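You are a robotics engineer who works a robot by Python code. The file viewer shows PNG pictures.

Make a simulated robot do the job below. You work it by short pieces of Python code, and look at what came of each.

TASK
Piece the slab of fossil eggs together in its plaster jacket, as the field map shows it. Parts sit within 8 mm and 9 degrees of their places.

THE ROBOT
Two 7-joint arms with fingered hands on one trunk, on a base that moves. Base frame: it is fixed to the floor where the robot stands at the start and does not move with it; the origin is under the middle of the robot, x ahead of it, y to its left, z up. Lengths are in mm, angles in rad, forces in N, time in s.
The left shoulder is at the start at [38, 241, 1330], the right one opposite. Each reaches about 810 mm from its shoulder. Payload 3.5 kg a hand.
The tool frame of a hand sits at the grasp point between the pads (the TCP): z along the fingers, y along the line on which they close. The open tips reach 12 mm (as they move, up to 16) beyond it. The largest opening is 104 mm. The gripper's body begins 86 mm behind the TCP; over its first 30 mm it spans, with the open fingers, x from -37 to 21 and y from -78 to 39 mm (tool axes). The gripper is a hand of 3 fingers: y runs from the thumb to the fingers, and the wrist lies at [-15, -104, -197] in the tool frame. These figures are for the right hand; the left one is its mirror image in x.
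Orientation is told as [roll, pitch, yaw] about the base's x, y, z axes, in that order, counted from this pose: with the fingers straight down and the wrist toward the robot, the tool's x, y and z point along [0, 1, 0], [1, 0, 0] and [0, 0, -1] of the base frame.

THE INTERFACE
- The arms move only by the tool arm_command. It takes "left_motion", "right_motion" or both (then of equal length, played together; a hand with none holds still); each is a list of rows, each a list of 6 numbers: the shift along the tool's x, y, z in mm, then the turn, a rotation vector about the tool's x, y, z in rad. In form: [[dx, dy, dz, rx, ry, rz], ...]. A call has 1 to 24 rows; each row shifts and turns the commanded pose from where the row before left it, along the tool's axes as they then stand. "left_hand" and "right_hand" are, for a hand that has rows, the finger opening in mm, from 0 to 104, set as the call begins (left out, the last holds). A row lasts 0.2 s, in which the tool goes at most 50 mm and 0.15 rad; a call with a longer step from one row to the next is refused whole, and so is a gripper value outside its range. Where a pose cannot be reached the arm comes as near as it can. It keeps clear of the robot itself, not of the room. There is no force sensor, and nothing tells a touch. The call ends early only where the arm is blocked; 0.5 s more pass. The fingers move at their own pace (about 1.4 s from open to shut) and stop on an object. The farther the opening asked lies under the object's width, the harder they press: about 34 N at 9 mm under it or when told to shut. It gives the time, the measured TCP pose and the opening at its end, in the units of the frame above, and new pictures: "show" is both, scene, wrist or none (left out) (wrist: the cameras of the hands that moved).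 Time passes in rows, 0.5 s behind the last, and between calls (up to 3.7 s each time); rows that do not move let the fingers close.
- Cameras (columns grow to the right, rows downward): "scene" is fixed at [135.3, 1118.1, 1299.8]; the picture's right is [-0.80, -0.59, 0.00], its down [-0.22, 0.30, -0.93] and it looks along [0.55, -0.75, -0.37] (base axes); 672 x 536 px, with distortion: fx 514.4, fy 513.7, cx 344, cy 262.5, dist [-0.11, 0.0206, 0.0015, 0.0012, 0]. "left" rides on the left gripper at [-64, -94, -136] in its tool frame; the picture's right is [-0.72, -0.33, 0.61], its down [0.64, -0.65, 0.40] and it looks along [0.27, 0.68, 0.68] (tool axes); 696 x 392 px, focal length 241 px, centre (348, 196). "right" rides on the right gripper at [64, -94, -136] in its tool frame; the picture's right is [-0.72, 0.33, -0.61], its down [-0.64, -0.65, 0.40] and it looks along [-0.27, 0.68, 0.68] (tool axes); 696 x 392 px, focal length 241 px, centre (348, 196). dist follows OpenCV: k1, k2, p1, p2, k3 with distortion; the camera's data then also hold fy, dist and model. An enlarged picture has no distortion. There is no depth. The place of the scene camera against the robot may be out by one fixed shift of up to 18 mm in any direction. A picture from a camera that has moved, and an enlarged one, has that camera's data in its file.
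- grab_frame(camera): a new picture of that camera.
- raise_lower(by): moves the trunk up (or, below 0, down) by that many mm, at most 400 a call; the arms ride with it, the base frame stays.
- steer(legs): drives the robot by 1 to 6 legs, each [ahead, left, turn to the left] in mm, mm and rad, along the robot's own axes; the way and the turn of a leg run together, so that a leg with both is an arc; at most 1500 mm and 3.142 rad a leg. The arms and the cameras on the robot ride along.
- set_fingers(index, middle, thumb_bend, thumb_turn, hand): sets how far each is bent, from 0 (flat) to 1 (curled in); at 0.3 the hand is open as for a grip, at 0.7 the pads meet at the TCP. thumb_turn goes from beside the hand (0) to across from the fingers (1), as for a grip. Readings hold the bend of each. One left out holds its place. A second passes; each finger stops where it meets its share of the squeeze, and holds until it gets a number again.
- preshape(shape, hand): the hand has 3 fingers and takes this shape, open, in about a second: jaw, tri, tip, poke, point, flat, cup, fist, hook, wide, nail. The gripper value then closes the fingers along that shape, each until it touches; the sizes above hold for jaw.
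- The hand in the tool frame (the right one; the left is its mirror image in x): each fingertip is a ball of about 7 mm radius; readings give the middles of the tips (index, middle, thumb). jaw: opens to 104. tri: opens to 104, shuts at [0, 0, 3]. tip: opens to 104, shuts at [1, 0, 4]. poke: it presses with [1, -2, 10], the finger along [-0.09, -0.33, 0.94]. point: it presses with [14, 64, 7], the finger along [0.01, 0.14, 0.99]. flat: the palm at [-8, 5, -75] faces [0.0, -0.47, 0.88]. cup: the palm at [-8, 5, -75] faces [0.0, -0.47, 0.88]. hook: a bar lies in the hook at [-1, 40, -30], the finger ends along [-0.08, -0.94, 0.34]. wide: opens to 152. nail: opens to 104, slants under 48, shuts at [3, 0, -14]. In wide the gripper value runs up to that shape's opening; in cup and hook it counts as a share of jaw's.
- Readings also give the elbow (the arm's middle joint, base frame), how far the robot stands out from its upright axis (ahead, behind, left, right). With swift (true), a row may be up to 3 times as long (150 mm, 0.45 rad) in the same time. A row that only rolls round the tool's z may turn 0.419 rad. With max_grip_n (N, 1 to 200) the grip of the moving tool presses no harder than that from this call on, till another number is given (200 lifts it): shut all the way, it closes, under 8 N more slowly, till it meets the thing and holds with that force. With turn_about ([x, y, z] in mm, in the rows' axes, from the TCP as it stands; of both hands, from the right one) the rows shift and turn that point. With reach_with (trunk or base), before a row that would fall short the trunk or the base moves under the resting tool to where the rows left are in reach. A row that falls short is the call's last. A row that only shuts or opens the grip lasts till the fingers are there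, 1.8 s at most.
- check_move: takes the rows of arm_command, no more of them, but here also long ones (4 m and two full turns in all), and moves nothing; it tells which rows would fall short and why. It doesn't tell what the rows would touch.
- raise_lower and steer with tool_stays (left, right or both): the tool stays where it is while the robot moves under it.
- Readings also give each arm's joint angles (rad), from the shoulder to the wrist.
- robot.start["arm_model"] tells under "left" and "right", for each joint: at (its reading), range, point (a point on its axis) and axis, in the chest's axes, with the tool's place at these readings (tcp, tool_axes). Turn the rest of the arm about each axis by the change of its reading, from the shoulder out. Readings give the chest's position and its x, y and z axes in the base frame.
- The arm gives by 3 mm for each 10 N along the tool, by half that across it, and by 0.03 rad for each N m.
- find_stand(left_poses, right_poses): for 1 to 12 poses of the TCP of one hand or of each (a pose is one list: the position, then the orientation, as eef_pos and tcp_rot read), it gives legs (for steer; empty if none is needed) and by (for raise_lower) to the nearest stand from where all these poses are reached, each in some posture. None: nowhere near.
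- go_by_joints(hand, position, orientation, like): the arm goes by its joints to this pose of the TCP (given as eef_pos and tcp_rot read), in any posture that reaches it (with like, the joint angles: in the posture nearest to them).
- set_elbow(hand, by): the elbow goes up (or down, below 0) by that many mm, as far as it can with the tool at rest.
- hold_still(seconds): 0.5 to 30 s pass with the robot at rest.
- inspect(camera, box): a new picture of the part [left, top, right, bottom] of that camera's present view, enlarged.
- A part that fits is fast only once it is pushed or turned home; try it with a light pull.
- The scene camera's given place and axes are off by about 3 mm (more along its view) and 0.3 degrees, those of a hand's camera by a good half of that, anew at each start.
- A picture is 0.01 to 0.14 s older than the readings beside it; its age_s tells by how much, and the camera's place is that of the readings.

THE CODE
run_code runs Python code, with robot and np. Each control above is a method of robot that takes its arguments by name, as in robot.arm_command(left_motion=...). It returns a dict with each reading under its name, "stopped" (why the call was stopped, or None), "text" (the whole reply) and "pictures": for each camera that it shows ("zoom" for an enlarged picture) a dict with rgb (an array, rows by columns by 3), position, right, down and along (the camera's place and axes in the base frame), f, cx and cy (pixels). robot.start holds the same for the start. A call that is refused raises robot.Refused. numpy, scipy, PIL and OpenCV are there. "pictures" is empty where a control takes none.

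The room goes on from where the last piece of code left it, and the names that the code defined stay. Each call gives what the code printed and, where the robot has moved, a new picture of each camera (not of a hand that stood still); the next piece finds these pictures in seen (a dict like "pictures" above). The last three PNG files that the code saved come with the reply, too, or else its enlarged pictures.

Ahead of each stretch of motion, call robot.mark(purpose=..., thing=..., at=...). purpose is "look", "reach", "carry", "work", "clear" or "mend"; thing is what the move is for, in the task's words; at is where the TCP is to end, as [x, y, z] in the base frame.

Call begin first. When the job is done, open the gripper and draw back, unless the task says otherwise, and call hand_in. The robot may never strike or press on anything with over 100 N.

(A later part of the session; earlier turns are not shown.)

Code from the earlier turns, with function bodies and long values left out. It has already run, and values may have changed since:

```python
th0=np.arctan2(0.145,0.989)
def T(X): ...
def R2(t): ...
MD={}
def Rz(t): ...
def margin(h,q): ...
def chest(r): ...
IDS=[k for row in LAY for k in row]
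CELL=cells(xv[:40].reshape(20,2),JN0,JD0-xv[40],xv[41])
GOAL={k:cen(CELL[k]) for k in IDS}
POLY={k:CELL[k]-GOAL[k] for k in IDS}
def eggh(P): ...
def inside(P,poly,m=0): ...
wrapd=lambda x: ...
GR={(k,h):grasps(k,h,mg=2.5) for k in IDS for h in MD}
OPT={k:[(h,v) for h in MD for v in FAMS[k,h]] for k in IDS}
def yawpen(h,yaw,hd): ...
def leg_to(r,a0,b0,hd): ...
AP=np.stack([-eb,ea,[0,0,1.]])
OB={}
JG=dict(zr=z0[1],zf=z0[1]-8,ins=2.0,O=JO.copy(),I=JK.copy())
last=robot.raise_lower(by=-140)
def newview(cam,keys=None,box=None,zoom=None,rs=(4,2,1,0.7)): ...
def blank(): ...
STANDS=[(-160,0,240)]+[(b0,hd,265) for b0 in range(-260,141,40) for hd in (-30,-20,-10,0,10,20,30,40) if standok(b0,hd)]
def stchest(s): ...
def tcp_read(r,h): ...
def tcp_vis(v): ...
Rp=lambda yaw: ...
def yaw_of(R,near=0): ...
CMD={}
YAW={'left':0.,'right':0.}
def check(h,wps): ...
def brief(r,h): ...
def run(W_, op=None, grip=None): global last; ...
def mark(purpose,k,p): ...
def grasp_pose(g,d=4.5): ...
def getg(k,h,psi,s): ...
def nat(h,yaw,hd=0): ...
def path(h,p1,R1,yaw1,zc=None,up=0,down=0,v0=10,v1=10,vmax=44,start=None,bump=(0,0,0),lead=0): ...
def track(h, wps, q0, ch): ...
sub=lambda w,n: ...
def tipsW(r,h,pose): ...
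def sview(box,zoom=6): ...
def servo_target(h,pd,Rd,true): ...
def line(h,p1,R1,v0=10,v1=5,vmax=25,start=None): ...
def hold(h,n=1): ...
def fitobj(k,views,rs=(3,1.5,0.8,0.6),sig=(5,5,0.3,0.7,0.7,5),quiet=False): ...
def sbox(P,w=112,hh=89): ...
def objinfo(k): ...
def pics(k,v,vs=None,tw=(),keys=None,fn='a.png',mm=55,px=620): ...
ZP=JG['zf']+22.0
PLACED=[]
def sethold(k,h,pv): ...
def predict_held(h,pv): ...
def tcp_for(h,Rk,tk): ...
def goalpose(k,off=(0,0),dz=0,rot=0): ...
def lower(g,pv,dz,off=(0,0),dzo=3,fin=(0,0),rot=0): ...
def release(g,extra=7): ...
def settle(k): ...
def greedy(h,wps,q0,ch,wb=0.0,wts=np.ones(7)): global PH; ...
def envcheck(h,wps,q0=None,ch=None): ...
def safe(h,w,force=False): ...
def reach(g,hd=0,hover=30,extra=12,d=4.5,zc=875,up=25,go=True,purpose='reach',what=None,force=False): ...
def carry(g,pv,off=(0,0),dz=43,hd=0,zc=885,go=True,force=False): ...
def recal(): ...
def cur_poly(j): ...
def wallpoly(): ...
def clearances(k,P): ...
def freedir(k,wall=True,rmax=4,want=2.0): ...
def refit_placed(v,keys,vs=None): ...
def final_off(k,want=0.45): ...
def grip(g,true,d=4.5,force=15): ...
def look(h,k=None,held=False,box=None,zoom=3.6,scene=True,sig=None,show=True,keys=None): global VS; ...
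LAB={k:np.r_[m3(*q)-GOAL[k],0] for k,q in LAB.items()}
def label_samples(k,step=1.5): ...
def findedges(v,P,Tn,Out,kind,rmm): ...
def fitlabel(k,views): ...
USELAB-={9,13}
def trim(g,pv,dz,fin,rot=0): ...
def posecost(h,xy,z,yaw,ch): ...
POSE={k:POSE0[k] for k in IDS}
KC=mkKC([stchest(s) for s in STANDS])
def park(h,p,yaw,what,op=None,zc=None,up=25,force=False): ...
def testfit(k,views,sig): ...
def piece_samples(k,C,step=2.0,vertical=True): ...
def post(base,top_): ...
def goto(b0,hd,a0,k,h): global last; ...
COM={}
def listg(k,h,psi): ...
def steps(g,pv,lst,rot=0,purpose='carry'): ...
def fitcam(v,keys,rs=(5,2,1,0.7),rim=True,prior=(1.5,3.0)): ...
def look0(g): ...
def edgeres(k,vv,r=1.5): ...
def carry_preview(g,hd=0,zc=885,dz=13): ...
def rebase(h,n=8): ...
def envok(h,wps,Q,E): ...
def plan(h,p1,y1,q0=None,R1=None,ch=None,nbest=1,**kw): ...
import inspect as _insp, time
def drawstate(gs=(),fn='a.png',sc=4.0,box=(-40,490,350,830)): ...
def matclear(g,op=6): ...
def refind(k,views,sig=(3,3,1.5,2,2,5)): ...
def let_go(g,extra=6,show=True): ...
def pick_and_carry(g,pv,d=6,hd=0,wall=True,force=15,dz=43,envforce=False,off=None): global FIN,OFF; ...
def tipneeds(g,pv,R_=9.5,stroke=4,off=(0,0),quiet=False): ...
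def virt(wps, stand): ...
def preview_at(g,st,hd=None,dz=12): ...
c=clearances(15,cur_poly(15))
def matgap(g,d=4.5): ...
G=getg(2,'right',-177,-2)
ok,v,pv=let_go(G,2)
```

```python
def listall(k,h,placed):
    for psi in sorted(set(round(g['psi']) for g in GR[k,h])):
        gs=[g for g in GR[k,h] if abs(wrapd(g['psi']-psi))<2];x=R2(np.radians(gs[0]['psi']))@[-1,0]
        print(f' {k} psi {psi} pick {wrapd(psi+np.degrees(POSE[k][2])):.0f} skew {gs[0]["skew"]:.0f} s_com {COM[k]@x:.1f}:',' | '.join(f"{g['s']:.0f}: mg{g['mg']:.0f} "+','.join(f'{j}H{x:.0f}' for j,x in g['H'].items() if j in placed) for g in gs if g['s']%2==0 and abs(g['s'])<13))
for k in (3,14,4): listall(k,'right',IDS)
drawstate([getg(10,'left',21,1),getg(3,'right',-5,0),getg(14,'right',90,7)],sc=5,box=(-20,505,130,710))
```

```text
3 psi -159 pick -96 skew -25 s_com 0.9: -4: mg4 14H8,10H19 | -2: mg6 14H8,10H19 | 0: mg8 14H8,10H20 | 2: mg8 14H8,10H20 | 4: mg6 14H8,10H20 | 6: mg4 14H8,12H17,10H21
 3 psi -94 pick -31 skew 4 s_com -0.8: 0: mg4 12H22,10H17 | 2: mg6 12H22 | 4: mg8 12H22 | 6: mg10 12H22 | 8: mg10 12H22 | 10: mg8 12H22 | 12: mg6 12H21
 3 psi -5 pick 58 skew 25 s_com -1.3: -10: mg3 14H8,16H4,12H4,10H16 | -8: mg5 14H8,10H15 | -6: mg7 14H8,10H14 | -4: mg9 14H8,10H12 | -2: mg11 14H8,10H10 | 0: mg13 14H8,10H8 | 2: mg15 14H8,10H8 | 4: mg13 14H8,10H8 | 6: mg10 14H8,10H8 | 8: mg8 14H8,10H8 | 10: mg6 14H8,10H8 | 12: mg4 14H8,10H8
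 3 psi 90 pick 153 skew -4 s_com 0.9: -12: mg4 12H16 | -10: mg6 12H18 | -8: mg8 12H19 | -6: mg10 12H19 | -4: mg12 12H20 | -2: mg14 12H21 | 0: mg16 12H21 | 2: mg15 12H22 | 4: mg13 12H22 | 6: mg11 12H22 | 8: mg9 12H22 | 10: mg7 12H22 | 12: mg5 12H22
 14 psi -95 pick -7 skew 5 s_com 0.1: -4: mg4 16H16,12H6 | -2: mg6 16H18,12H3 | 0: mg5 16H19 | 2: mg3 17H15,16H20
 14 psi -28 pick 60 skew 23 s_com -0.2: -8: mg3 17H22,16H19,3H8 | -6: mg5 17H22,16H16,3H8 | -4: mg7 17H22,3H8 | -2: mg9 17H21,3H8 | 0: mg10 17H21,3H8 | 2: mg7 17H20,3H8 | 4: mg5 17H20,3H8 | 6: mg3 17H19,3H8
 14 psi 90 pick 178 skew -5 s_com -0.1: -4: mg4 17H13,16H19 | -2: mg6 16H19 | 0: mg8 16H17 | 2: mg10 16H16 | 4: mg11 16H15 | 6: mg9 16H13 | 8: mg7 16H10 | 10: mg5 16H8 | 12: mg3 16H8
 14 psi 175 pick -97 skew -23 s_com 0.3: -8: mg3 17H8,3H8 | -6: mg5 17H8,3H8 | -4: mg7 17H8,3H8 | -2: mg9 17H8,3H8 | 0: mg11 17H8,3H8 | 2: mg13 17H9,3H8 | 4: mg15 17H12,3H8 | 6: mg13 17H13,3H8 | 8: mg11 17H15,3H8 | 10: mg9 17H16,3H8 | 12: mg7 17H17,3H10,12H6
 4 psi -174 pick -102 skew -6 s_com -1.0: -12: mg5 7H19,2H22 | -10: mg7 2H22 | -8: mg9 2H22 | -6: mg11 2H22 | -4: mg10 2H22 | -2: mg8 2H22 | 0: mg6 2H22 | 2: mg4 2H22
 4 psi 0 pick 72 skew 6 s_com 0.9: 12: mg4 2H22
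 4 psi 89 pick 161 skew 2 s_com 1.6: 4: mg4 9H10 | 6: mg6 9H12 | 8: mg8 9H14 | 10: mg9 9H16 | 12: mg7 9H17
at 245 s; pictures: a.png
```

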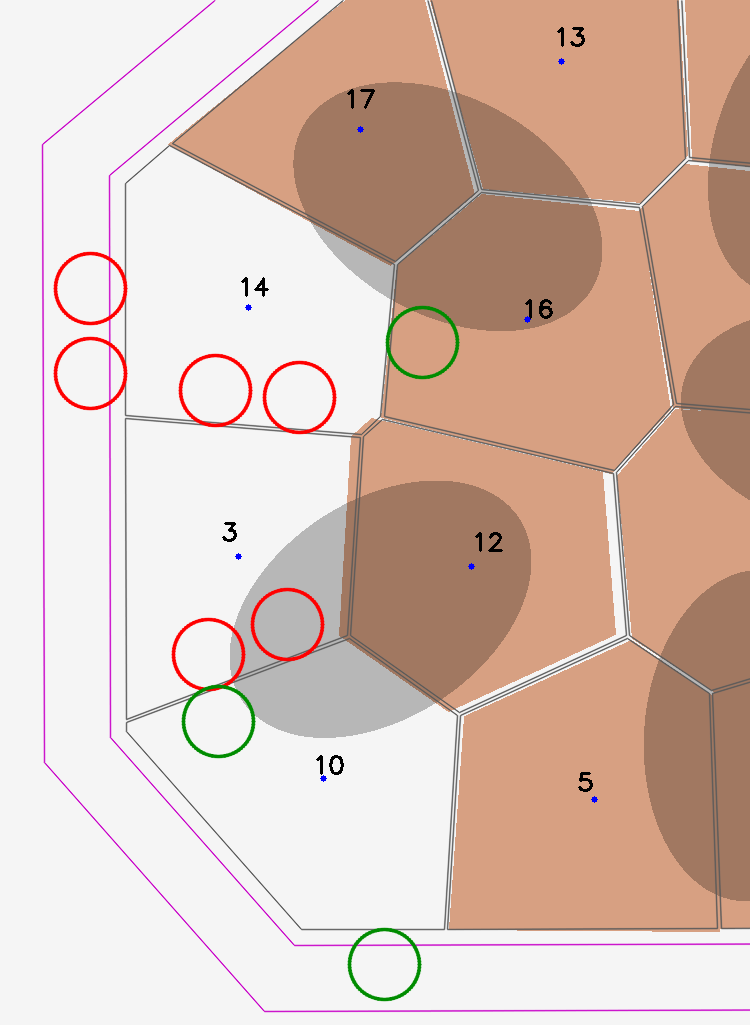

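```python
for k,ps in ((14,(175,90)),(4,(89,)),(9,(176,0)),(3,(-5,)),(10,(21,))):
    for i,(h,vv) in enumerate(OPT[k]):
        if round(vv[0]['psi']) in ps: print(k,h,round(vv[0]['psi']),[(STANDS[j][:2],round(float(KC[k][i,j]),1)) for j in np.argsort(KC[k][i])[:22] if KC[k][i,j]<6])
g=getg(14,'right',175,0)
for h,yp,yq in (('right',-97,175),('left',-97,-185)):
    print(h,'pick',[(s[:2],round(float(c),1)) for s in STANDS if (c:=posecost(h,POSE[14][:2],812,yp,stchest(s)))<3 and yawpen(h,yp,s[1])<5])
    print(h,'place',[(s[:2],round(float(c),1)) for s in STANDS if (c:=posecost(h,GOAL[14],835,yq,stchest(s)))<1 and yawpen(h,yq,s[1])<5])
```

```text
14 left 90 []
14 left 175 [((-180, -30), 0.8), ((-140, -30), 0.9), ((-220, -20), 1.2)]
14 right 90 [((-260, 40), 0.0), ((-220, 40), 0.0), ((-180, 40), 0.0), ((-220, 30), 0.2), ((-180, 30), 0.2), ((-140, 30), 0.2), ((-260, 30), 0.2), ((-100, 30), 0.4), ((-140, 40), 0.4), ((-100, 40), 0.7), ((-60, 30), 0.7), ((-60, 40), 0.9), ((-20, 30), 1.2), ((-180, 20), 1.7), ((-140, 20), 1.8)]
14 right 175 [((20, 0), 1.9), ((60, 0), 1.9), ((-20, 0), 1.9), ((-60, 0), 2.0), ((-100, 10), 2.0), ((-60, 10), 2.0), ((20, 10), 2.0), ((-20, 10), 2.0), ((100, 10), 2.0), ((140, 10), 2.0), ((60, 10), 2.0), ((100, 0), 2.1), ((-140, 10), 2.1), ((140, 0), 2.5), ((-100, 0), 2.7), ((-180, 10), 3.0)]
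4 left 89 []
4 right 89 [((-220, 20), 0.0), ((-180, 20), 0.1), ((-140, 30), 0.1), ((-100, 40), 0.1), ((-220, 30), 0.2), ((-100, 30), 0.2), ((-180, 30), 0.2), ((-140, 40), 0.3), ((-260, 20), 0.4), ((-60, 40), 0.4), ((-180, 40), 0.4), ((-220, 40), 0.4), ((-140, 20), 0.6), ((-260, 30), 0.7), ((-260, 40), 0.8), ((-60, 30), 1.0)]
9 left 0 [((-180, -30), 1.6), ((-220, -20), 1.9)]
9 left 176 []
9 right 0 [((20, -20), 0.0), ((-20, -20), 0.0), ((-20, -30), 0.0), ((20, -10), 0.0), ((60, -10), 0.0), ((60, -30), 0.0), ((20, -30), 0.0), ((60, -20), 0.0), ((-60, -30), 0.0), ((-60, -20), 0.0), ((-60, -10), 0.0), ((-20, -10), 0.0), ((-60, 0), 0.0), ((100, -30), 0.0), ((100, -10), 0.0), ((100, -20), 0.0), ((140, -10), 0.0), ((140, 0), 0.0), ((140, -20), 0.0), ((100, 0), 0.0), ((-100, -30), 0.0), ((-20, 0), 0.1)]
9 right 176 [((-20, 40), 0.0), ((20, 40), 0.1), ((-180, 40), 0.1), ((-140, 30), 0.2), ((-140, 40), 0.2), ((-100, 30), 0.3), ((-100, 40), 0.3), ((-60, 40), 0.3), ((-60, 30), 0.5), ((60, 30), 0.5), ((20, 30), 0.5), ((-20, 30), 0.5), ((-60, 20), 0.7), ((-100, 20), 0.7), ((-140, 20), 0.7), ((-20, 20), 0.7), ((20, 20), 0.8), ((60, 40), 0.9), ((60, 20), 1.2), ((-100, 10), 1.3), ((20, 10), 1.3), ((-60, 10), 1.3)]
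3 left -5 []
3 right -5 [((20, -10), 0.0), ((-60, 10), 0.0), ((-20, -10), 0.0), ((-20, 0), 0.0), ((-100, 20), 0.0), ((-260, 40), 0.0), ((-140, 20), 0.1), ((-60, 0), 0.1), ((-100, 10), 0.1), ((-180, 30), 0.1), ((-220, 30), 0.2), ((60, -10), 0.2), ((-180, 20), 0.3), ((20, 0), 0.3), ((-220, 40), 0.3), ((-60, 20), 0.3), ((-20, 10), 0.3), ((-60, -10), 0.4), ((-140, 30), 0.4), ((-260, 30), 0.4), ((-140, 10), 0.4), ((-100, 0), 0.5)]
10 left 21 [((-260, 40), 0.0), ((-220, 40), 0.0), ((-180, 30), 0.0), ((-180, 40), 0.0), ((-220, 30), 0.1), ((-140, 30), 0.2), ((-260, 30), 0.2), ((-140, 20), 0.3), ((-140, 40), 0.3), ((-180, 20), 0.4), ((-220, 20), 0.6), ((-100, 30), 0.7), ((-260, 20), 0.8), ((-100, 40), 0.8), ((-100, 20), 0.8), ((-60, 30), 1.1), ((-140, 10), 1.1), ((-100, 10), 1.1), ((-60, 40), 1.2), ((-60, 20), 1.3), ((-180, 10), 1.3), ((-20, 20), 1.4)]
10 right 21 [((140, -30), 0.9), ((140, -20), 1.3), ((100, -30), 1.4), ((-180, 40), 1.5), ((-220, 40), 1.5), ((100, -20), 1.6), ((60, -20), 1.9), ((-140, 30), 2.0)]
right pick [((-260, 10), 0.0), ((-220, 0), 1.0), ((-220, 10), 0.0), ((-180, 0), 0.2), ((-180, 10), 0.0), ((-140, 0), 0.0), ((-140, 10), 0.0), ((-100, 0), 0.0), ((-100, 10), 0.0), ((-60, 0), 0.0), ((-60, 10), 0.0), ((-20, 0), 0.0), ((-20, 10), 0.0), ((20, 0), 0.0), ((20, 10), 0.0), ((60, 0), 0.0), ((60, 10), 0.0), ((100, 0), 0.2), ((100, 10), 0.0), ((140, 0), 0.6), ((140, 10), 0.0)]
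right place [((-260, 30), 0.0), ((-260, 40), 0.0), ((-220, 20), 0.1), ((-220, 30), 0.0), ((-220, 40), 0.0), ((-180, 10), 1.0), ((-180, 20), 0.0), ((-180, 30), 0.0), ((-180, 40), 0.0), ((-140, 10), 0.1), ((-140, 20), 0.0), ((-140, 30), 0.0), ((-140, 40), 0.0), ((-100, 0), 0.8), ((-100, 10), 0.0), ((-100, 20), 0.0), ((-100, 30), 0.0), ((-100, 40), 0.0), ((-60, 0), 0.1), ((-60, 10), 0.0), ((-60, 20), 0.0), ((-60, 30), 0.0), ((-60, 40), 0.0), ((-20, -10), 0.8), ((-20, 0), 0.0), ((-20, 10), 0.0), ((-20, 20), 0.0), ((-20, 30), 0.0), ((-20, 40), 0.1), ((20, -10), 0.1), ((20, 0), 0.0), ((20, 10), 0.0), ((20, 20), 0.0), ((20, 30), 0.0), ((20, 40), 0.2), ((60, -10), 0.0), ((60, 0), 0.0), ((60, 10), 0.0), ((60, 20), 0.0), ((60, 30), 0.1), ((60, 40), 0.2), ((100, -20), 0.4), ((100, -10), 0.0), ((100, 0), 0.0), ((100, 10), 0.0), ((100, 20), 0.0), ((100, 30), 0.3), ((100, 40), 0.3), ((140, -20), 0.1), ((140, -10), 0.0), ((140, 0), 0.0), ((140, 10), 0.0), ((140, 20), 0.2), ((140, 30), 0.3), ((140, 40), 0.2)]
left pick [((-220, -20), 0.3), ((-180, -30), 0.0), ((-140, -30), 0.3)]
left place [((-160, 0), 0.0), ((-260, 10), 0.0), ((-220, -20), 0.2), ((-220, -10), 0.0), ((-220, 0), 0.0), ((-220, 10), 0.0), ((-180, -30), 0.3), ((-180, -20), 0.0), ((-180, -10), 0.0), ((-180, 0), 0.0), ((-180, 10), 0.0), ((-140, -30), 0.2), ((-140, -20), 0.0), ((-140, -10), 0.0), ((-140, 0), 0.0), ((-140, 10), 0.0), ((-100, -30), 0.0), ((-100, -20), 0.0), ((-100, -10), 0.0), ((-100, 0), 0.0), ((-100, 10), 0.1), ((-60, -30), 0.0), ((-60, -20), 0.0), ((-60, -10), 0.0), ((-60, 0), 0.0), ((-60, 10), 0.7), ((-20, -30), 0.0), ((-20, -20), 0.0), ((-20, -10), 0.0), ((-20, 0), 0.0), ((20, -30), 0.0), ((20, -20), 0.0), ((20, -10), 0.0), ((20, 0), 0.6), ((60, -30), 0.0), ((60, -20), 0.0), ((60, -10), 0.1), ((100, -30), 0.0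), ((100, -20), 0.0), ((100, -10), 0.8), ((140, -30), 0.0), ((140, -20), 0.1)]
at 245 s; pictures: none, as the robot has not moved
```

```python
import io,contextlib
def emul(h,seq,st,q0,start):
    ch=stchest(st);q=np.array(q0);cur=start;out=[]
    for g,yk,yp in seq:
        p,y=grasp_pose(g);y=yk+wrapd(y-yk);R,t=OB[g['k']];loc=R.T@(p-t);pp=np.r_[GOAL[g['k']],ZP+(13 if g['k']!=10 else 1)]+loc
        for P,Y,kw in ((p,y,dict(zc=875,up=25,down=30)),(pp,yp,dict(zc=885,up=30,down=40))):
            with contextlib.redirect_stdout(io.StringIO()): b=plan(h,P,Y,q0=q,ch=ch,start=cur,nbest=2,**kw)[0]
            if b[6] is None: out.append(f"{g['k']} FAIL");return out
            q=b[6][-1];cur=b[5][-1];out.append(f"{g['k']}:c{b[0]:.0f} m{b[1]:.2f}/{margin(h,q[None])[0]:.2f} e{q[3]:.2f} X{b[7][:,0].max():.0f}")
    return out
def moved(h,st,p,yw):
    x,y,h0=last['robot x, y, heading'];c=AP@np.array([x,y,0]);d=st[1]-np.degrees(h0-th0);Rd=Rz(np.array(np.radians(d)));return (np.array([-st[0],st[2],0])+Rd@(p-c),Rp(yw+d),yw+d)
w,qR=plan('right',np.array([330.,640,890]),150,zc=885,up=25,down=5,v1=16)
seq=[(getg(9,'right',176,-5),166,176),(getg(4,'right',89,4),161,89),(getg(3,'right',-5,0),58,-5),(getg(14,'right',175,0),-97,175)]
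t0=time.time()
for st in ((-140,20,265),(-140,17,275),(-120,20,275),(-140,30,265)):
    print(st,emul('right',seq,st,qR,moved('right',st,np.array([330.,640,890]),150)),emul('left',[(getg(10,'left',21,1),-17,21)],st,last['left_joint angles'],moved('left',st,CMD['left'][0],YAW['left'])),round(time.time()-t0))
```

```text
plan right: cost 3.4 margin 0.26 bump 0,0 lead 0 rows 7
(-140, 20, 265) ['9:c10 m0.34/0.43 e1.55 X612', '9:c10 m0.33/0.41 e1.56 X613', '4:c6 m0.14/0.18 e0.49 X503', '4:c7 m0.13/0.39 e2.13 X589', '3:c3 m0.34/0.75 e1.77 X588', '3:c11 m0.00/0.08 e2.02 X565', '14:c9 m0.04/0.29 e1.40 X476', '14:c12 m0.17/0.64 e1.32 X545'] ['10:c2 m0.14/0.26 e2.26 X-381', '10:c8 m0.00/0.09 e2.20 X-208'] 30
(-140, 17, 275) ['9:c11 m0.35/0.46 e1.56 X619', '9:c11 m0.34/0.47 e1.54 X619', '4:c6 m0.17/0.20 e0.51 X507', '4:c7 m0.16/0.39 e2.12 X591', '3:c3 m0.34/0.75 e1.76 X590', '3:c11 m0.00/0.08 e1.99 X567', '14:c9 m0.04/0.26 e1.38 X479', '14:c12 m0.15/0.56 e1.28 X584'] ['10:c3 m0.10/0.19 e2.33 X-388', '10:c9 m0.00/0.09 e2.25 X-197'] 55
(-120, 20, 275) ['9:c8 m0.35/0.37 e1.55 X598', '9:c8 m0.31/0.51 e1.65 X599', '4:c6 m0.17/0.19 e0.57 X491', '4:c7 m0.17/0.35 e2.16 X582', '3:c3 m0.31/0.71 e1.80 X579', '3:c12 m0.00/0.08 e2.11 X558', '14:c9 m0.04/0.31 e1.46 X473', '14:c12 m0.20/0.70 e1.44 X578'] ['10:c3 m0.11/0.21 e2.30 X-395', '10:c9 m0.00/0.09 e2.17 X-201'] 79
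(-140, 30, 265) ['9:c8 m0.33/0.33 e1.62 X591', '9:c6 m0.34/0.56 e1.76 X592', '4:c6 m0.23/0.28 e0.83 X508', '4:c7 m0.22/0.28 e2.24 X580', '3:c3 m0.20/0.62 e1.89 X586', '3:c13 m0.00/0.08 e2.15 X559', '14:c9 m0.04/0.22 e1.58 X478', '14:c12 m0.22/0.68 e1.56 X548'] ['10:c3 m0.22/0.40 e2.11 X-361', '10:c7 m0.00/0.11 e2.09 X-200'] 104
at 245 s; pictures: none, as the robot has not moved
```

```python
def goto2(b0,hd,a0,k,at,stays=None):
    global last
    leg=leg_to(last,a0,b0,hd);print(leg);mark('reach',k,at)
    before={hh:tcp_read(last,hh) for hh in MD};last=robot.steer(legs=[leg],**({'tool_stays':stays} if stays else {}));x2,y2,h2=last['robot x, y, heading']
    print('stopped',last['stopped'],'at',T(np.array([x2,y2,0])),np.degrees(h2-th0),'stands out',last['stands out']);print(last['text'][:200])
    for hh in MD:
        p,R=tcp_read(last,hh);dy=wrapd(yaw_of(R)-yaw_of(before[hh][1]));Rd=Rz(np.array(np.radians(dy)))
        CMD[hh]=(p+Rd@(CMD[hh][0]-before[hh][0]),Rd@CMD[hh][1]);YAW[hh]+=dy;brief(last,hh)
P=np.array([370.,690,885]);w,q=plan('right',P,175,zc=880,up=25,down=5,v1=16);Q,E=greedy('right',w,last['right_joint angles'],chest(last),0.1);print(E[-1],check('right',w))
for f in (0.25,0.5,0.75,1):
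    st=(-220+80*f,30*f,248+17*f);Q2,E2=greedy('right',[w[-1]],q,stchest(st),0.1);q=Q2[-1];print(st,np.round(E2[-1]),np.round(q,2))
print(moved('left',(-140,30,265),CMD['left'][0],YAW['left'])[0])
```

```text
plan right: cost 2.3 margin 0.21 bump 0,0 lead 0 rows 6
[ 556.9  597.4 1125.8] every row is in reach
(-200.0, 7.5, 252.25) [ 570.  613. 1132.] [ 1.5  0.7 -1.6  1.5  2.  -1.7 -2.1]
(-180.0, 15.0, 256.5) [ 576.  622. 1142.] [ 1.5  1.  -1.6  1.7  2.  -1.7 -2.1]
(-160.0, 22.5, 260.75) [ 573.  625. 1157.] [ 1.4  1.3 -1.6  1.9  2.  -1.6 -2.1]
(-140, 30, 265) [ 560.  621. 1179.] [ 1.6  1.6 -1.9  2.   2.  -1.6 -2.2]
[-238.4  522.3  900. ]
at 245 s; pictures: scene
```

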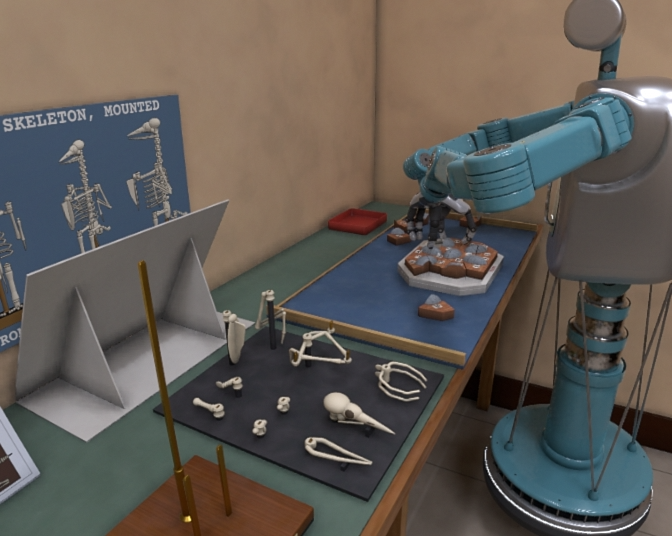

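```python
print(leg_to(last,265,-140,30))
```

```text
[37.25993381308891, 73.82672348979851, 0.5211743648269506]
at 245 s; pictures: none, as the robot has not moved
```

```python
G=getg(9,'right',176,-5);p9,y9=grasp_pose(G)
w,q=plan('right',P,175,zc=880,up=25,down=5,v1=16)
if safe('right',w):
    mark('reach',9,p9);run({'right':w},op={'right':G['w']+11})
    goto2(-140,30,265,9,p9,stays='right')
```

```text
plan right: cost 2.3 margin 0.21 bump 0,0 lead 0 rows 6
  env ok n 6/6 elbow X 456..557 zmin 1097 wrist/cam X 227..442 Ymax 795 minmargin 0.21 qend [1.5, 0.42, -1.58, 1.29, 1.94, -1.8, -2.15]
t 246.8 right read [369.  687.8 888.3] yaw 175.4 tilt [ 0.1 -0. ] cmd [370. 690. 885.] 175.0 open 62.0 tips [[6.2, 38.2, 3.5], [-11.2, 38.6, 3.7], [0.4, -40.2, 2.9]] q [1.49, 0.42, -1.56, 1.3, 1.93, -1.81, -2.14] elbow [ 559.9  595.6 1125.8] chest z 1191.3 stopped None
[37.25993381308891, 73.82672348979851, 0.5211743648269506]
stopped None at [ 260.1 -144.2    0. ] 29.588939174728626 stands out [475.0, 240.0, 577.0, 602.0]
time_s: 251.4
left_eef_pos: [482.6, 311.6, 900.2]
left_tcp_rot: [0.002, -0.007, -0.062]
left_grip_width: 48.0
left_shape: jaw
left_bend: [0.51, 0.52, 0.5, 1.0]
left_fingertips: [[-6.2, 31.2, 4.2], [11
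t 251.4 left read [-238.3  522.7  900.2] yaw -11.9 tilt [-0.4  0.1] cmd [-238.9  521.9  901. ] -12.4 open 48.0 tips [[-6.2, 31.2, 4.2], [11.4, 30.9, 3.9], [-0.7, -32.3, 3.2]] q [1.26, 1.21, -1.43, 2.3, 0.98, -0.87, 0.48] elbow [-398.8  178.6 1134.8] chest z 1189.7 stopped None
t 251.4 right read [370.  685.3 888.1] yaw 175.2 tilt [ 0.3 -0.1] cmd [371.1 687.5 884.8] 174.9 open 62.0 tips [[6.2, 38.2, 3.5], [-11.2, 38.6, 3.7], [0.4, -40.2, 2.9]] q [1.3, 1.56, -1.51, 1.98, 1.97, -1.61, -2.18] elbow [ 561.9  616.9 1175. ] chest z 1189.7 stopped None
at 251 s; pictures: scene, right, left
```

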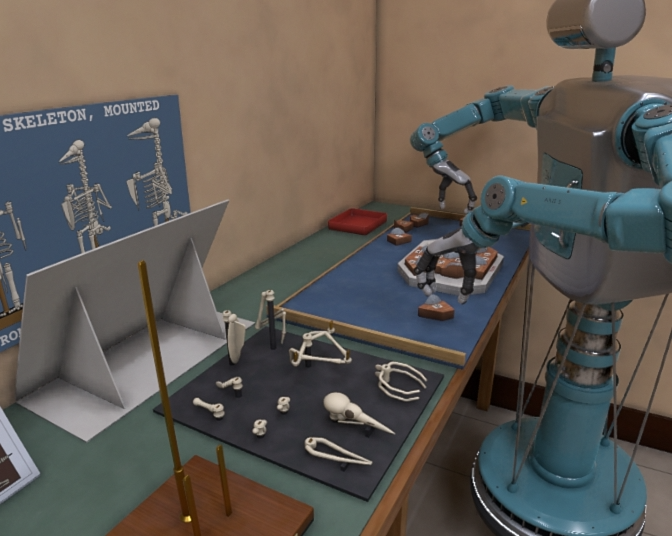

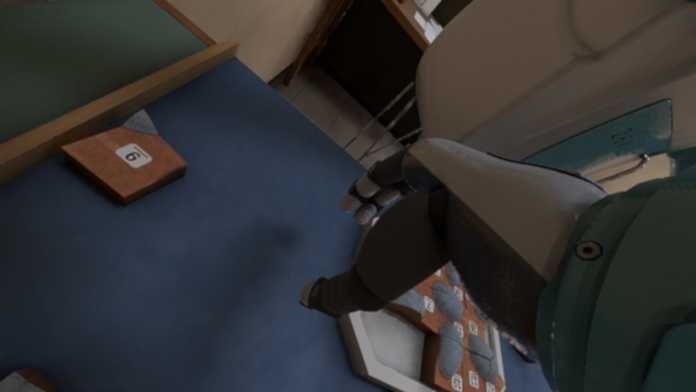

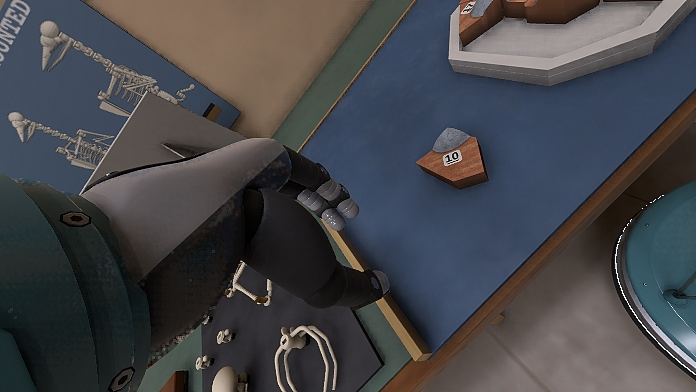

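```python
print(carry_preview(G,hd=30));matgap(G);print(G['H'],G['mg'],G['w']);print(freedir(9,wall=False,rmax=6,want=2.6))
```

```text
plan right: cost 3.6 margin 0.33 bump 0,60 lead 0 rows 8
  env ok n 8/8 elbow X 557..590 zmin 1171 wrist/cam X 365..603 Ymax 816 minmargin 0.33 qend [1.03, 1.7, -1.63, 1.62, 2.02, -1.38, -2.67]
 plan right: cost 6.1 margin 0.34 bump 0,60 lead 0 rows 13
  env ok n 13/13 elbow X 434..591 zmin 1098 wrist/cam X 180..603 Ymax 805 minmargin 0.34 qend [1.21, 0.98, -1.41, 1.76, 1.88, -1.52, -1.85]
pick [518.3 678.5 808.3] 165.9 place [187.2 697.7 835.5] 175.9 8 every row is in reach
True
[{'rail': 45.5}, {'rail': 62.5}, {'rail': 32.0}]
{7: np.float64(9.270284350188597)} 8.15277139617164 52.605019332444186
  at goal {11: 1.57, 19: -0.49, 7: -0.15, 2: 0.41, 'wall': 0.89} offset [3.8 3.2] clr 2.58
[3.8 3.2]
at 251 s; pictures: scene
```

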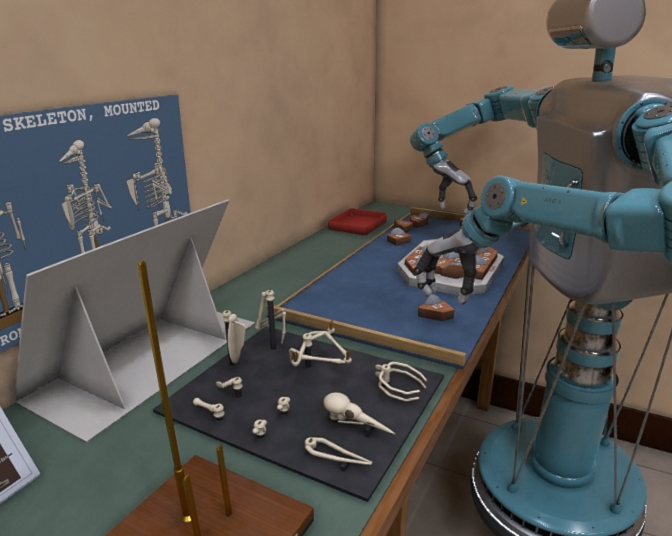

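```python
G=getg(9,'right',176,-4)
if reach(G,hd=30,extra=10): v,pv=look0(G);pics(9,v,None,tipsW(last,'right',pv),px=600)
```

```text
plan right: cost 3.5 margin 0.35 bump 0,60 lead 0 rows 7
  env ok n 7/7 elbow X 557..591 zmin 1171 wrist/cam X 366..604 Ymax 816 minmargin 0.35 qend [1.03, 1.77, -1.57, 1.68, 2.02, -1.45, -2.65]
t 253.3 right read [518.4 677.9 840.2] yaw 166.2 tilt [0.  0.2] cmd [519.3 678.3 838.3] 165.9 open 62.3 tips [[6.2, 38.2, 3.5], [-11.2, 38.6, 3.7], [0.6, -39.1, 2.5]] q [1.15, 1.78, -1.65, 1.69, 1.99, -1.48, -2.63] elbow [ 593.4  567.4 1202.1] chest z 1189.7 stopped None
right corr [-1.1  3.3 -0.8  1.6 -1.  -0.4] 68 0.08
  tcp [517.98, 679.29, 840.93] yaw 166.08 tilt [0.2 0.1] vis-read [-0.4  1.4  0.7] vis-cmd [-1.3  1.   2.6]
  fit 9: d [-0.09, -0.0, -0.01, 0.02, 0.04, -0.38] sd [0.09, 0.08, 0.1, 0.1, 0.1, 0.23] n [(102, 159)] med 0.08
at 253 s; pictures: scene, right, a.png
```

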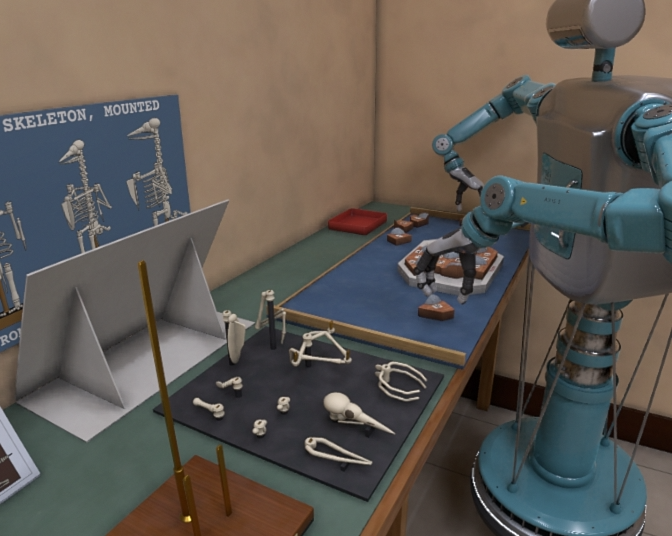

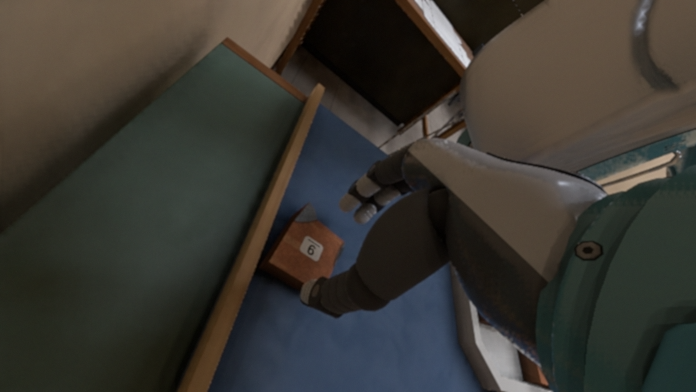

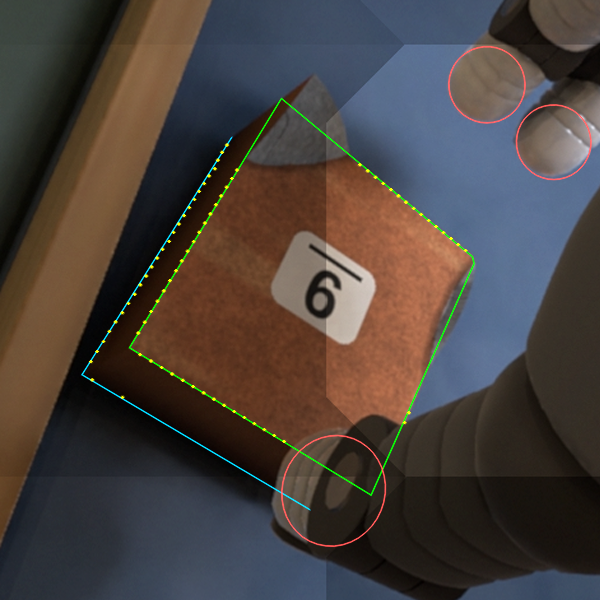

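```python
LAB[9][:2]=[0,-0.5];fitlabel(9,[v]);pics(9,v,None,px=400,fn='b.png')
pv=(np.r_[pv[0][:2],840.1],pv[1])
v,pv=pick_and_carry(G,pv,d=4.3,hd=30,off=(3.8,3.2))
```

```text
t 254.4 right read [520.3 676.5 810.9] yaw 165.8 tilt [0.1 0.1] cmd [520.5 677.4 806.8] 165.3 open 62.3 tips [[6.2, 38.2, 3.5], [-11.2, 38.6, 3.7], [0.6, -39.1, 2.5]] q [1.11, 1.71, -1.71, 1.63, 2.0, -1.39, -2.67] elbow [ 585.6  578.7 1195.2] chest z 1189.7 stopped None
t 256.1 right read [520.3 676.5 810.6] yaw 165.8 tilt [0.1 0.1] cmd [520.5 677.4 806.8] 165.3 open 46.2 tips [[6.0, 30.0, 3.8], [-10.8, 30.9, 3.6], [0.0, -31.3, 3.4]] q [1.11, 1.71, -1.71, 1.63, 2.0, -1.39, -2.67] elbow [ 585.6  578.7 1195.2] chest z 1189.7 stopped None
right corr [0. 0. 0. 0. 0. 0.] 0 0
  tcp [519.68, 675.48, 811.05] yaw 165.68 tilt [0. 0.] vis-read [-0.7 -1.   0.4] vis-cmd [-0.9 -1.9  4.3]
  fit 9: d [0.43, 0.36, -0.13, -0.33, 0.59, -0.2] sd [0.13, 0.31, 0.24, 0.74, 0.4, 0.39] n [(54, 159), (29, 157)] med 0.03
   9: pos [523.5, 677.59, 808.7] rot -10.63 tilt [0.64, 0.31]
   tips under top [-1.7 -1.7 -0.8]  to goal [331.28, -19.68, -14.29]
  final offset [0.8 0.6] {11: 2.57, 19: 0.26, 7: 0.51, 2: 0.24, 'wall': 0.29}
  tip needs [0 0] [{7: 16.1}, {7: 11.2}, {'rim': -3.0}]
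  clr at OFF {11: 6.54, 19: 3.07, 7: 3.35, 2: 2.56, 'wall': -2.3}
CHECK GRIP
at 256 s; pictures: scene, right, b.png, a.png
```

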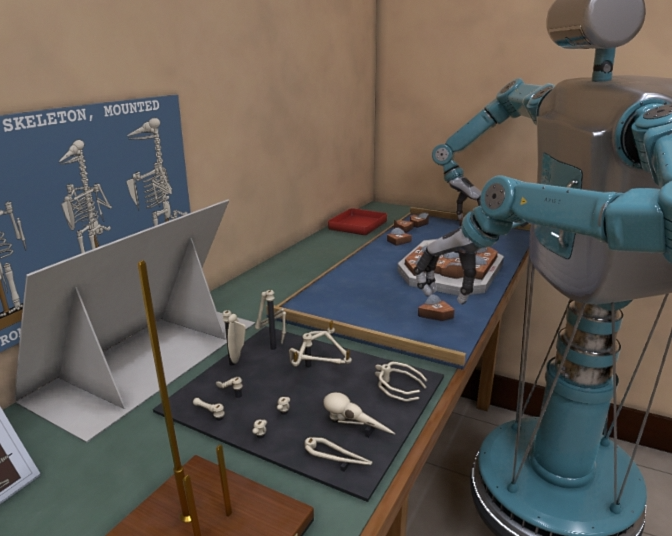

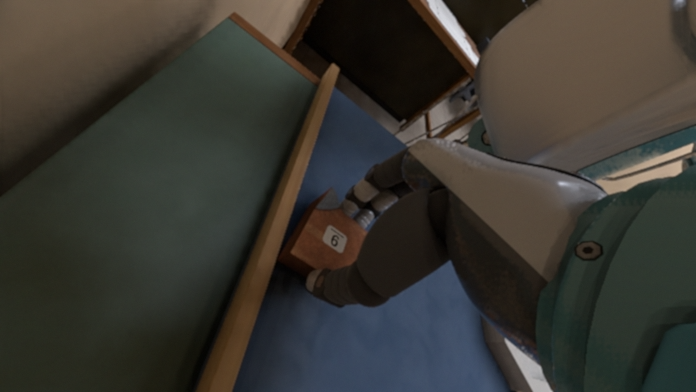

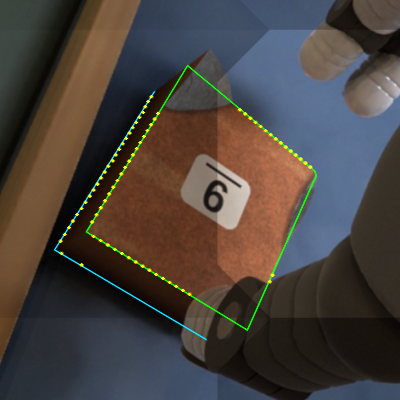

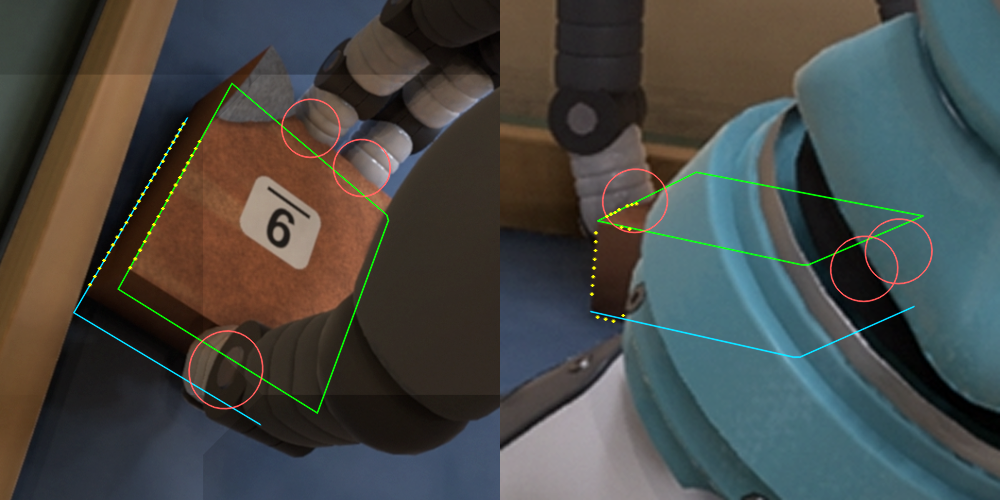

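```python
print(USELAB)
USELAB=set(USELAB)|{9};LAB[9][:2]=[0,-0.5]
v=newview('right',keys=[j for j in IDS if j!=9],box=[0,0,481,392],zoom=3.6);pv=tcp_vis(v)
refind(9,[v],sig=(4,4,2,1,1,4));fitlabel(9,[v]);refind(9,[v],sig=(4,4,2,1,1,4));R,t=OB[9];tw=tipsW(last,'right',pv);print(pv[0],(tw-t)@R);print(G['balls'])
pics(9,v,None,tw,px=700)
```

```text
{1, 2, 3, 4, 5, 6, 7, 8, 10, 11, 12, 13, 14, 15, 16, 17, 18, 19, 20}
right corr [0. 0. 0. 0. 0. 0.] 0 0
no edges for 9
  refind 9: pos [523.13, 673.88, 810.3] rot -10.69 tilt [0.74, 0.18] to goal [330.91, -23.39, -12.68] n 136 sd [0.23, 0.28, 0.48, 0.42, 0.28, 0.23] med 0.047
   label 9 [-0.06, -0.61] 44 0.06
  refind 9: pos [523.09, 673.83, 810.15] rot -10.68 tilt [0.76, 0.24] to goal [330.87, -23.44, -12.84] n 137 sd [0.23, 0.27, 0.48, 0.41, 0.28, 0.23] med 0.035
[519.7 675.5 811. ] [[  0.5 -29.3  -3.1]
 [-16.4 -29.1  -3.1]
 [ -1.6  32.2  -2.3]]
[[ -0.4 -33.3]
 [-17.3 -32.1]
 [ -1.6  33.6]]
at 256 s; pictures: a.png
```

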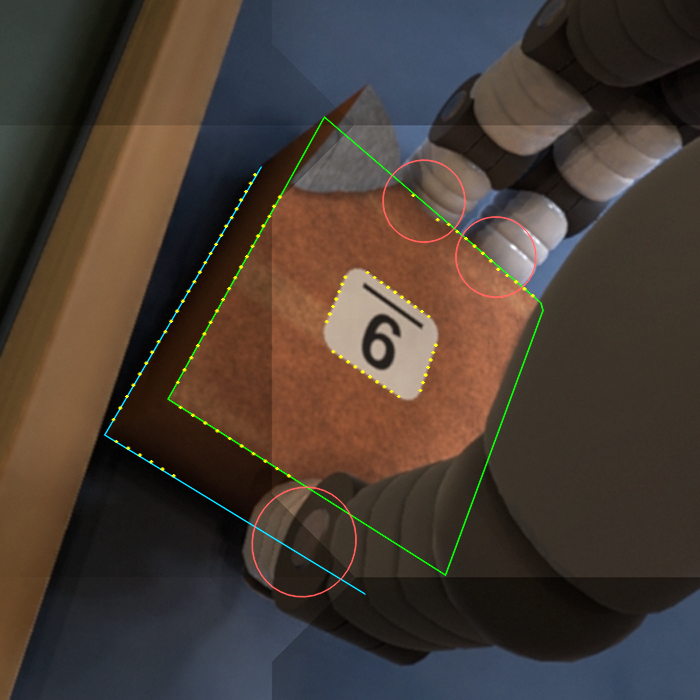

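```python
sethold(9,'right',pv);sh=np.array([0,2.6,-1.3]);pv=(pv[0]+sh,pv[1]);OB[9]=(OB[9][0],OB[9][1]+sh);OFF=np.array([3.8,3.2])
if carry(G,pv,off=OFF,hd=30): v,pv=look('right',9,held=True,keys=PLACED+[9],sig=(1.5,1.5,0.8,2,2,5));sethold(9,'right',pv)
refit_placed(v,[19,7,2,11],VS)
for o in ((3.8,3.2),(2,1.6),(0.3,0.3)): tipneeds(G,pv,R_=8.3,off=o,stroke=2)
```

```text
plan right: cost 5.9 margin 0.34 bump 0,60 lead 0 rows 12
  env ok n 12/12 elbow X 439..592 zmin 1119 wrist/cam X 182..607 Ymax 806 minmargin 0.34 qend [1.32, 1.01, -1.47, 1.81, 1.94, -1.55, -1.82]
t 258.9 right read [191.3 697.6 868.4] yaw 176.4 tilt [0.6 0.9] cmd [193.  700.9 864.8] 176.4 open 45.8 tips [[6.0, 30.0, 3.8], [-10.8, 30.9, 3.6], [0.0, -31.3, 3.4]] q [1.34, 1.02, -1.48, 1.82, 1.94, -1.54, -1.8] elbow [ 440.2  709.1 1122.9] chest z 1188.3 stopped None
right corr [-1.5  2.2 -1.2 -1.  -2.7  1.1] 660 0.129
  tcp [191.59, 699.67, 866.04] yaw 176.35 tilt [0.7 1. ] vis-read [ 0.3  2.  -2.4] vis-cmd [-1.4 -1.3  1.3]
  fit 9: d [0.31, 0.79, 1.0, 0.34, -1.0, -0.05] sd [0.07, 0.07, 0.08, 0.26, 0.24, 0.23] n [(127, 203), (129, 198)] med 0.05
   9: pos [195.58, 699.48, 866.18] rot -0.06 tilt [-1.28, -0.63]
   tips under top [-3.9 -3.6 -3.4]  to goal [3.36, 2.21, 43.19]
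   19: off nominal [1.08, -0.19] rot -0.15 moved [0.16, 0.57, 0.26] sd [0.15, 0.09, 0.33] n 129 med 0.10
no edges for 7
   2: off nominal [-0.44, 0.21] rot -0.88 moved [-0.13, -0.01, 0.04] sd [0.05, 0.09, 0.22] n 108 med 0.05
no edges for 11
  tip needs [3.8 3.2] [{7: 19.6}, {7: 12.1}, {'rim': -1.4}]
  tip needs [2.  1.6] [{7: 18.3}, {7: 12.1}, {'rim': -1.4}]
  tip needs [0.3 0.3] [{7: 16.4}, {7: 12.1}, {'rim': -1.4}]
at 259 s; pictures: scene, right, a.png
```

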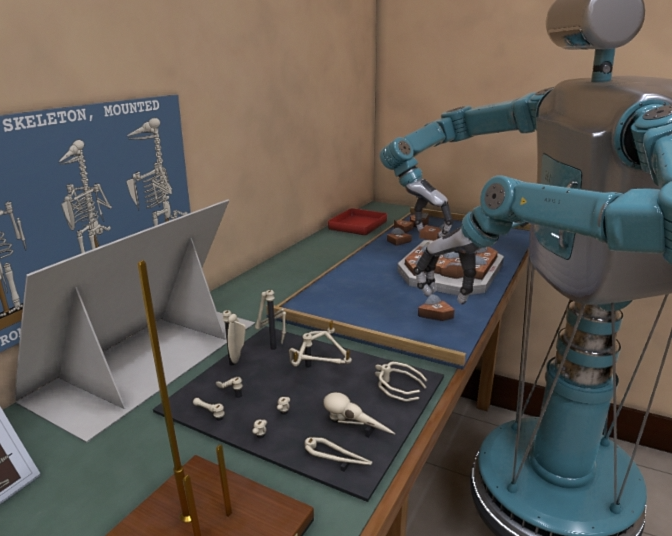

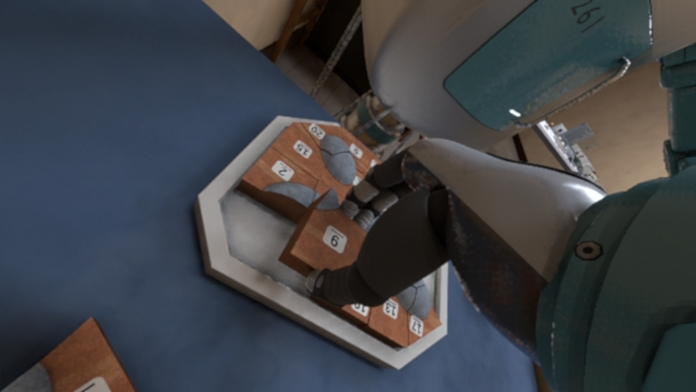

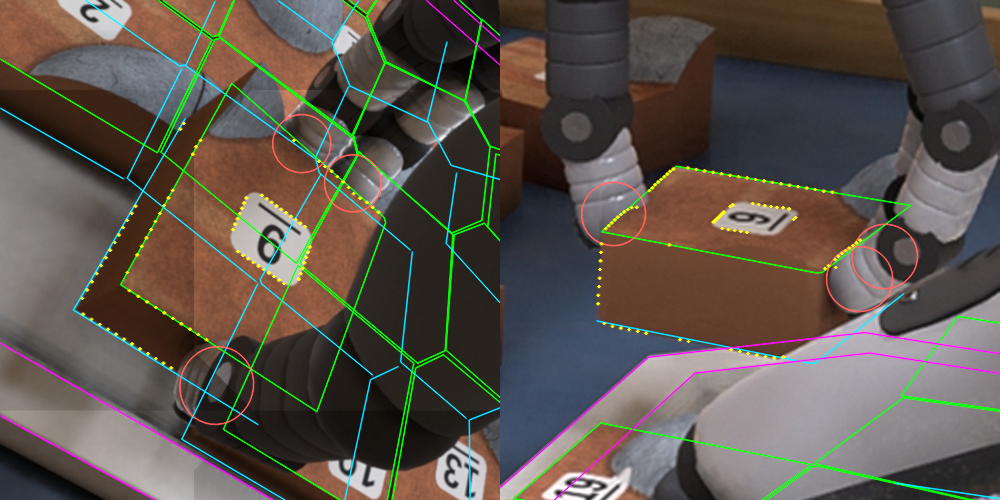

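```python
def tipneeds2(g,off=(0,0),stroke=3):
    h=g['h'];k=g['k'];p,R=tcp_for(h,*goalpose(k,off,0));tw=tipsW(last,h,(p,R));yv=R[:2,1];out=[];need_=0
    gx,gy=np.meshgrid(np.arange(-12,12.1,.5),np.arange(-12,12.1,.5));D0=np.stack([gx.ravel(),gy.ravel()],1);r0=np.linalg.norm(D0,axis=1)
    for t,sg,Rr in zip(tw,(1,1,-1),(8,8,9)):
        D=D0[r0<Rr];hh0=np.sqrt(Rr**2-r0[r0<Rr]**2);nd={};P=[];hh=[]
        for o in (0,stroke):
            for a in (0,4,8,12):
                P.append(t[:2]+yv*sg*(1.0+o+a*(0.6 if sg>0 else 0.3))+D);hh.append(hh0-a*(0.8 if sg>0 else 0.95))
            if sg<0:
                N=np.array([t[:2]+yv*sg*(o+u)+R[:2,0]*a for u in np.arange(2,7,1.) for a in(-4,0,4)]);P.append(N);hh.append(np.full(len(N),10.0))
        P=np.vstack(P);hh=np.concatenate(hh)
        for j in PLACED:
            if j==k: continue
            Rj,tj=OB[j];L=(P-tj[:2])@Rj[:2,:2];m=inside(L,POLY[j])
            if m.any(): nd[j]=round(float((eggh(L[m]+GOAL[j])+hh[m]).max()+ZP-t[2]),1)
        m=inside(P,JG['O'])&~inside(P,JG['I'])
        if m.any(): nd['rim']=round(float(hh[m].max()+JG['zr']-t[2]),1)
        out.append(nd);need_=max([need_]+list(nd.values()))
    print('  tip needs',np.round(off,1),out);return need_
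for o in ((3.8,3.2),(2,1.6),(0.3,0.3)): tipneeds2(G,o,0);print({j:round(float(x),2) for j,x in clearances(9,CELL[9]+o).items()})
tipneeds2(G,(0.3,0.3),3)
```

```text
tip needs [3.8 3.2] [{7: 16.5}, {7: 11.6}, {'rim': 0.1}]
{11: 6.54, 19: 3.06, 7: 3.08, 2: 2.58, 'wall': -2.3}
  tip needs [2.  1.6] [{7: 15.5}, {7: 11.6}, {'rim': 0.1}]
{11: 4.13, 19: 1.38, 7: 1.32, 2: 1.15, 'wall': -0.7}
  tip needs [0.3 0.3] [{7: 14.2}, {7: 11.6}, {'rim': 0.1}]
{11: 1.99, 19: -0.23, 7: -0.12, 2: 0.08, 'wall': 0.59}
  tip needs [0.3 0.3] [{7: 15.2}, {7: 11.6}, {'rim': 0.1}]
at 259 s; pictures: none, as the robot has not moved
```

```python
steps(G,pv,[((3.4,2.9),18.5),((0.1,-0.1),15)])
v,pv=look('right',9,held=True,keys=PLACED+[9],sig=(1,1,0.5,1.5,1.5,4));sethold(9,'right',pv);refit_placed(v,[19,2],VS)
print({j:round(float(x),2) for j,x in clearances(9,cur_poly(9)).items()});tipneeds2(G,OB[9][1][:2]-GOAL[9])
```

```text
t 260.3 right read [189.9 696.1 838.7] yaw 176.8 tilt [-0.1 -0.3] cmd [189.7 698.6 836.7] 176.4 open 46.2 tips [[6.0, 30.0, 3.8], [-10.8, 30.9, 3.6], [0.0, -31.3, 3.4]] q [1.28, 0.99, -1.49, 1.78, 1.91, -1.49, -1.87] elbow [ 435.2  711.2 1111.8] chest z 1188.3 stopped None
right corr [-0.8  1.9 -0.8 -1.7 -0.1 -0.9] 650 0.132
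  tcp [188.47, 697.72, 838.1] yaw 176.67 tilt [-0.1 -0.4] vis-read [-1.4  1.6 -0.6] vis-cmd [-1.2 -0.9  1.4]
  fit 9: d [0.03, -0.09, -0.06, 0.09, -0.14, -0.08] sd [0.06, 0.07, 0.08, 0.26, 0.22, 0.24] n [(137, 203), (89, 135)] med 0.05
   9: pos [192.48, 697.47, 838.1] rot 0.19 tilt [-0.04, 0.07]
   tips under top [-3.8 -3.5 -3.4]  to goal [0.26, 0.21, 15.11]
   19: off nominal [0.79, -0.55] rot -0.20 moved [-0.29, -0.37, -0.05] sd [0.18, 0.09, 0.39] n 95 med 0.09
   2: off nominal [-0.48, 0.24] rot -0.83 moved [-0.03, 0.02, 0.05] sd [0.05, 0.08, 0.17] n 145 med 0.05
{11: 1.91, 19: -0.1, 7: -0.3, 2: -0.01, 'wall': 0.6}
  tip needs [0.3 0.2] [{7: 15.1}, {7: 11.5}, {'rim': 0.1}]
at 260 s; pictures: scene, right, a.png
```

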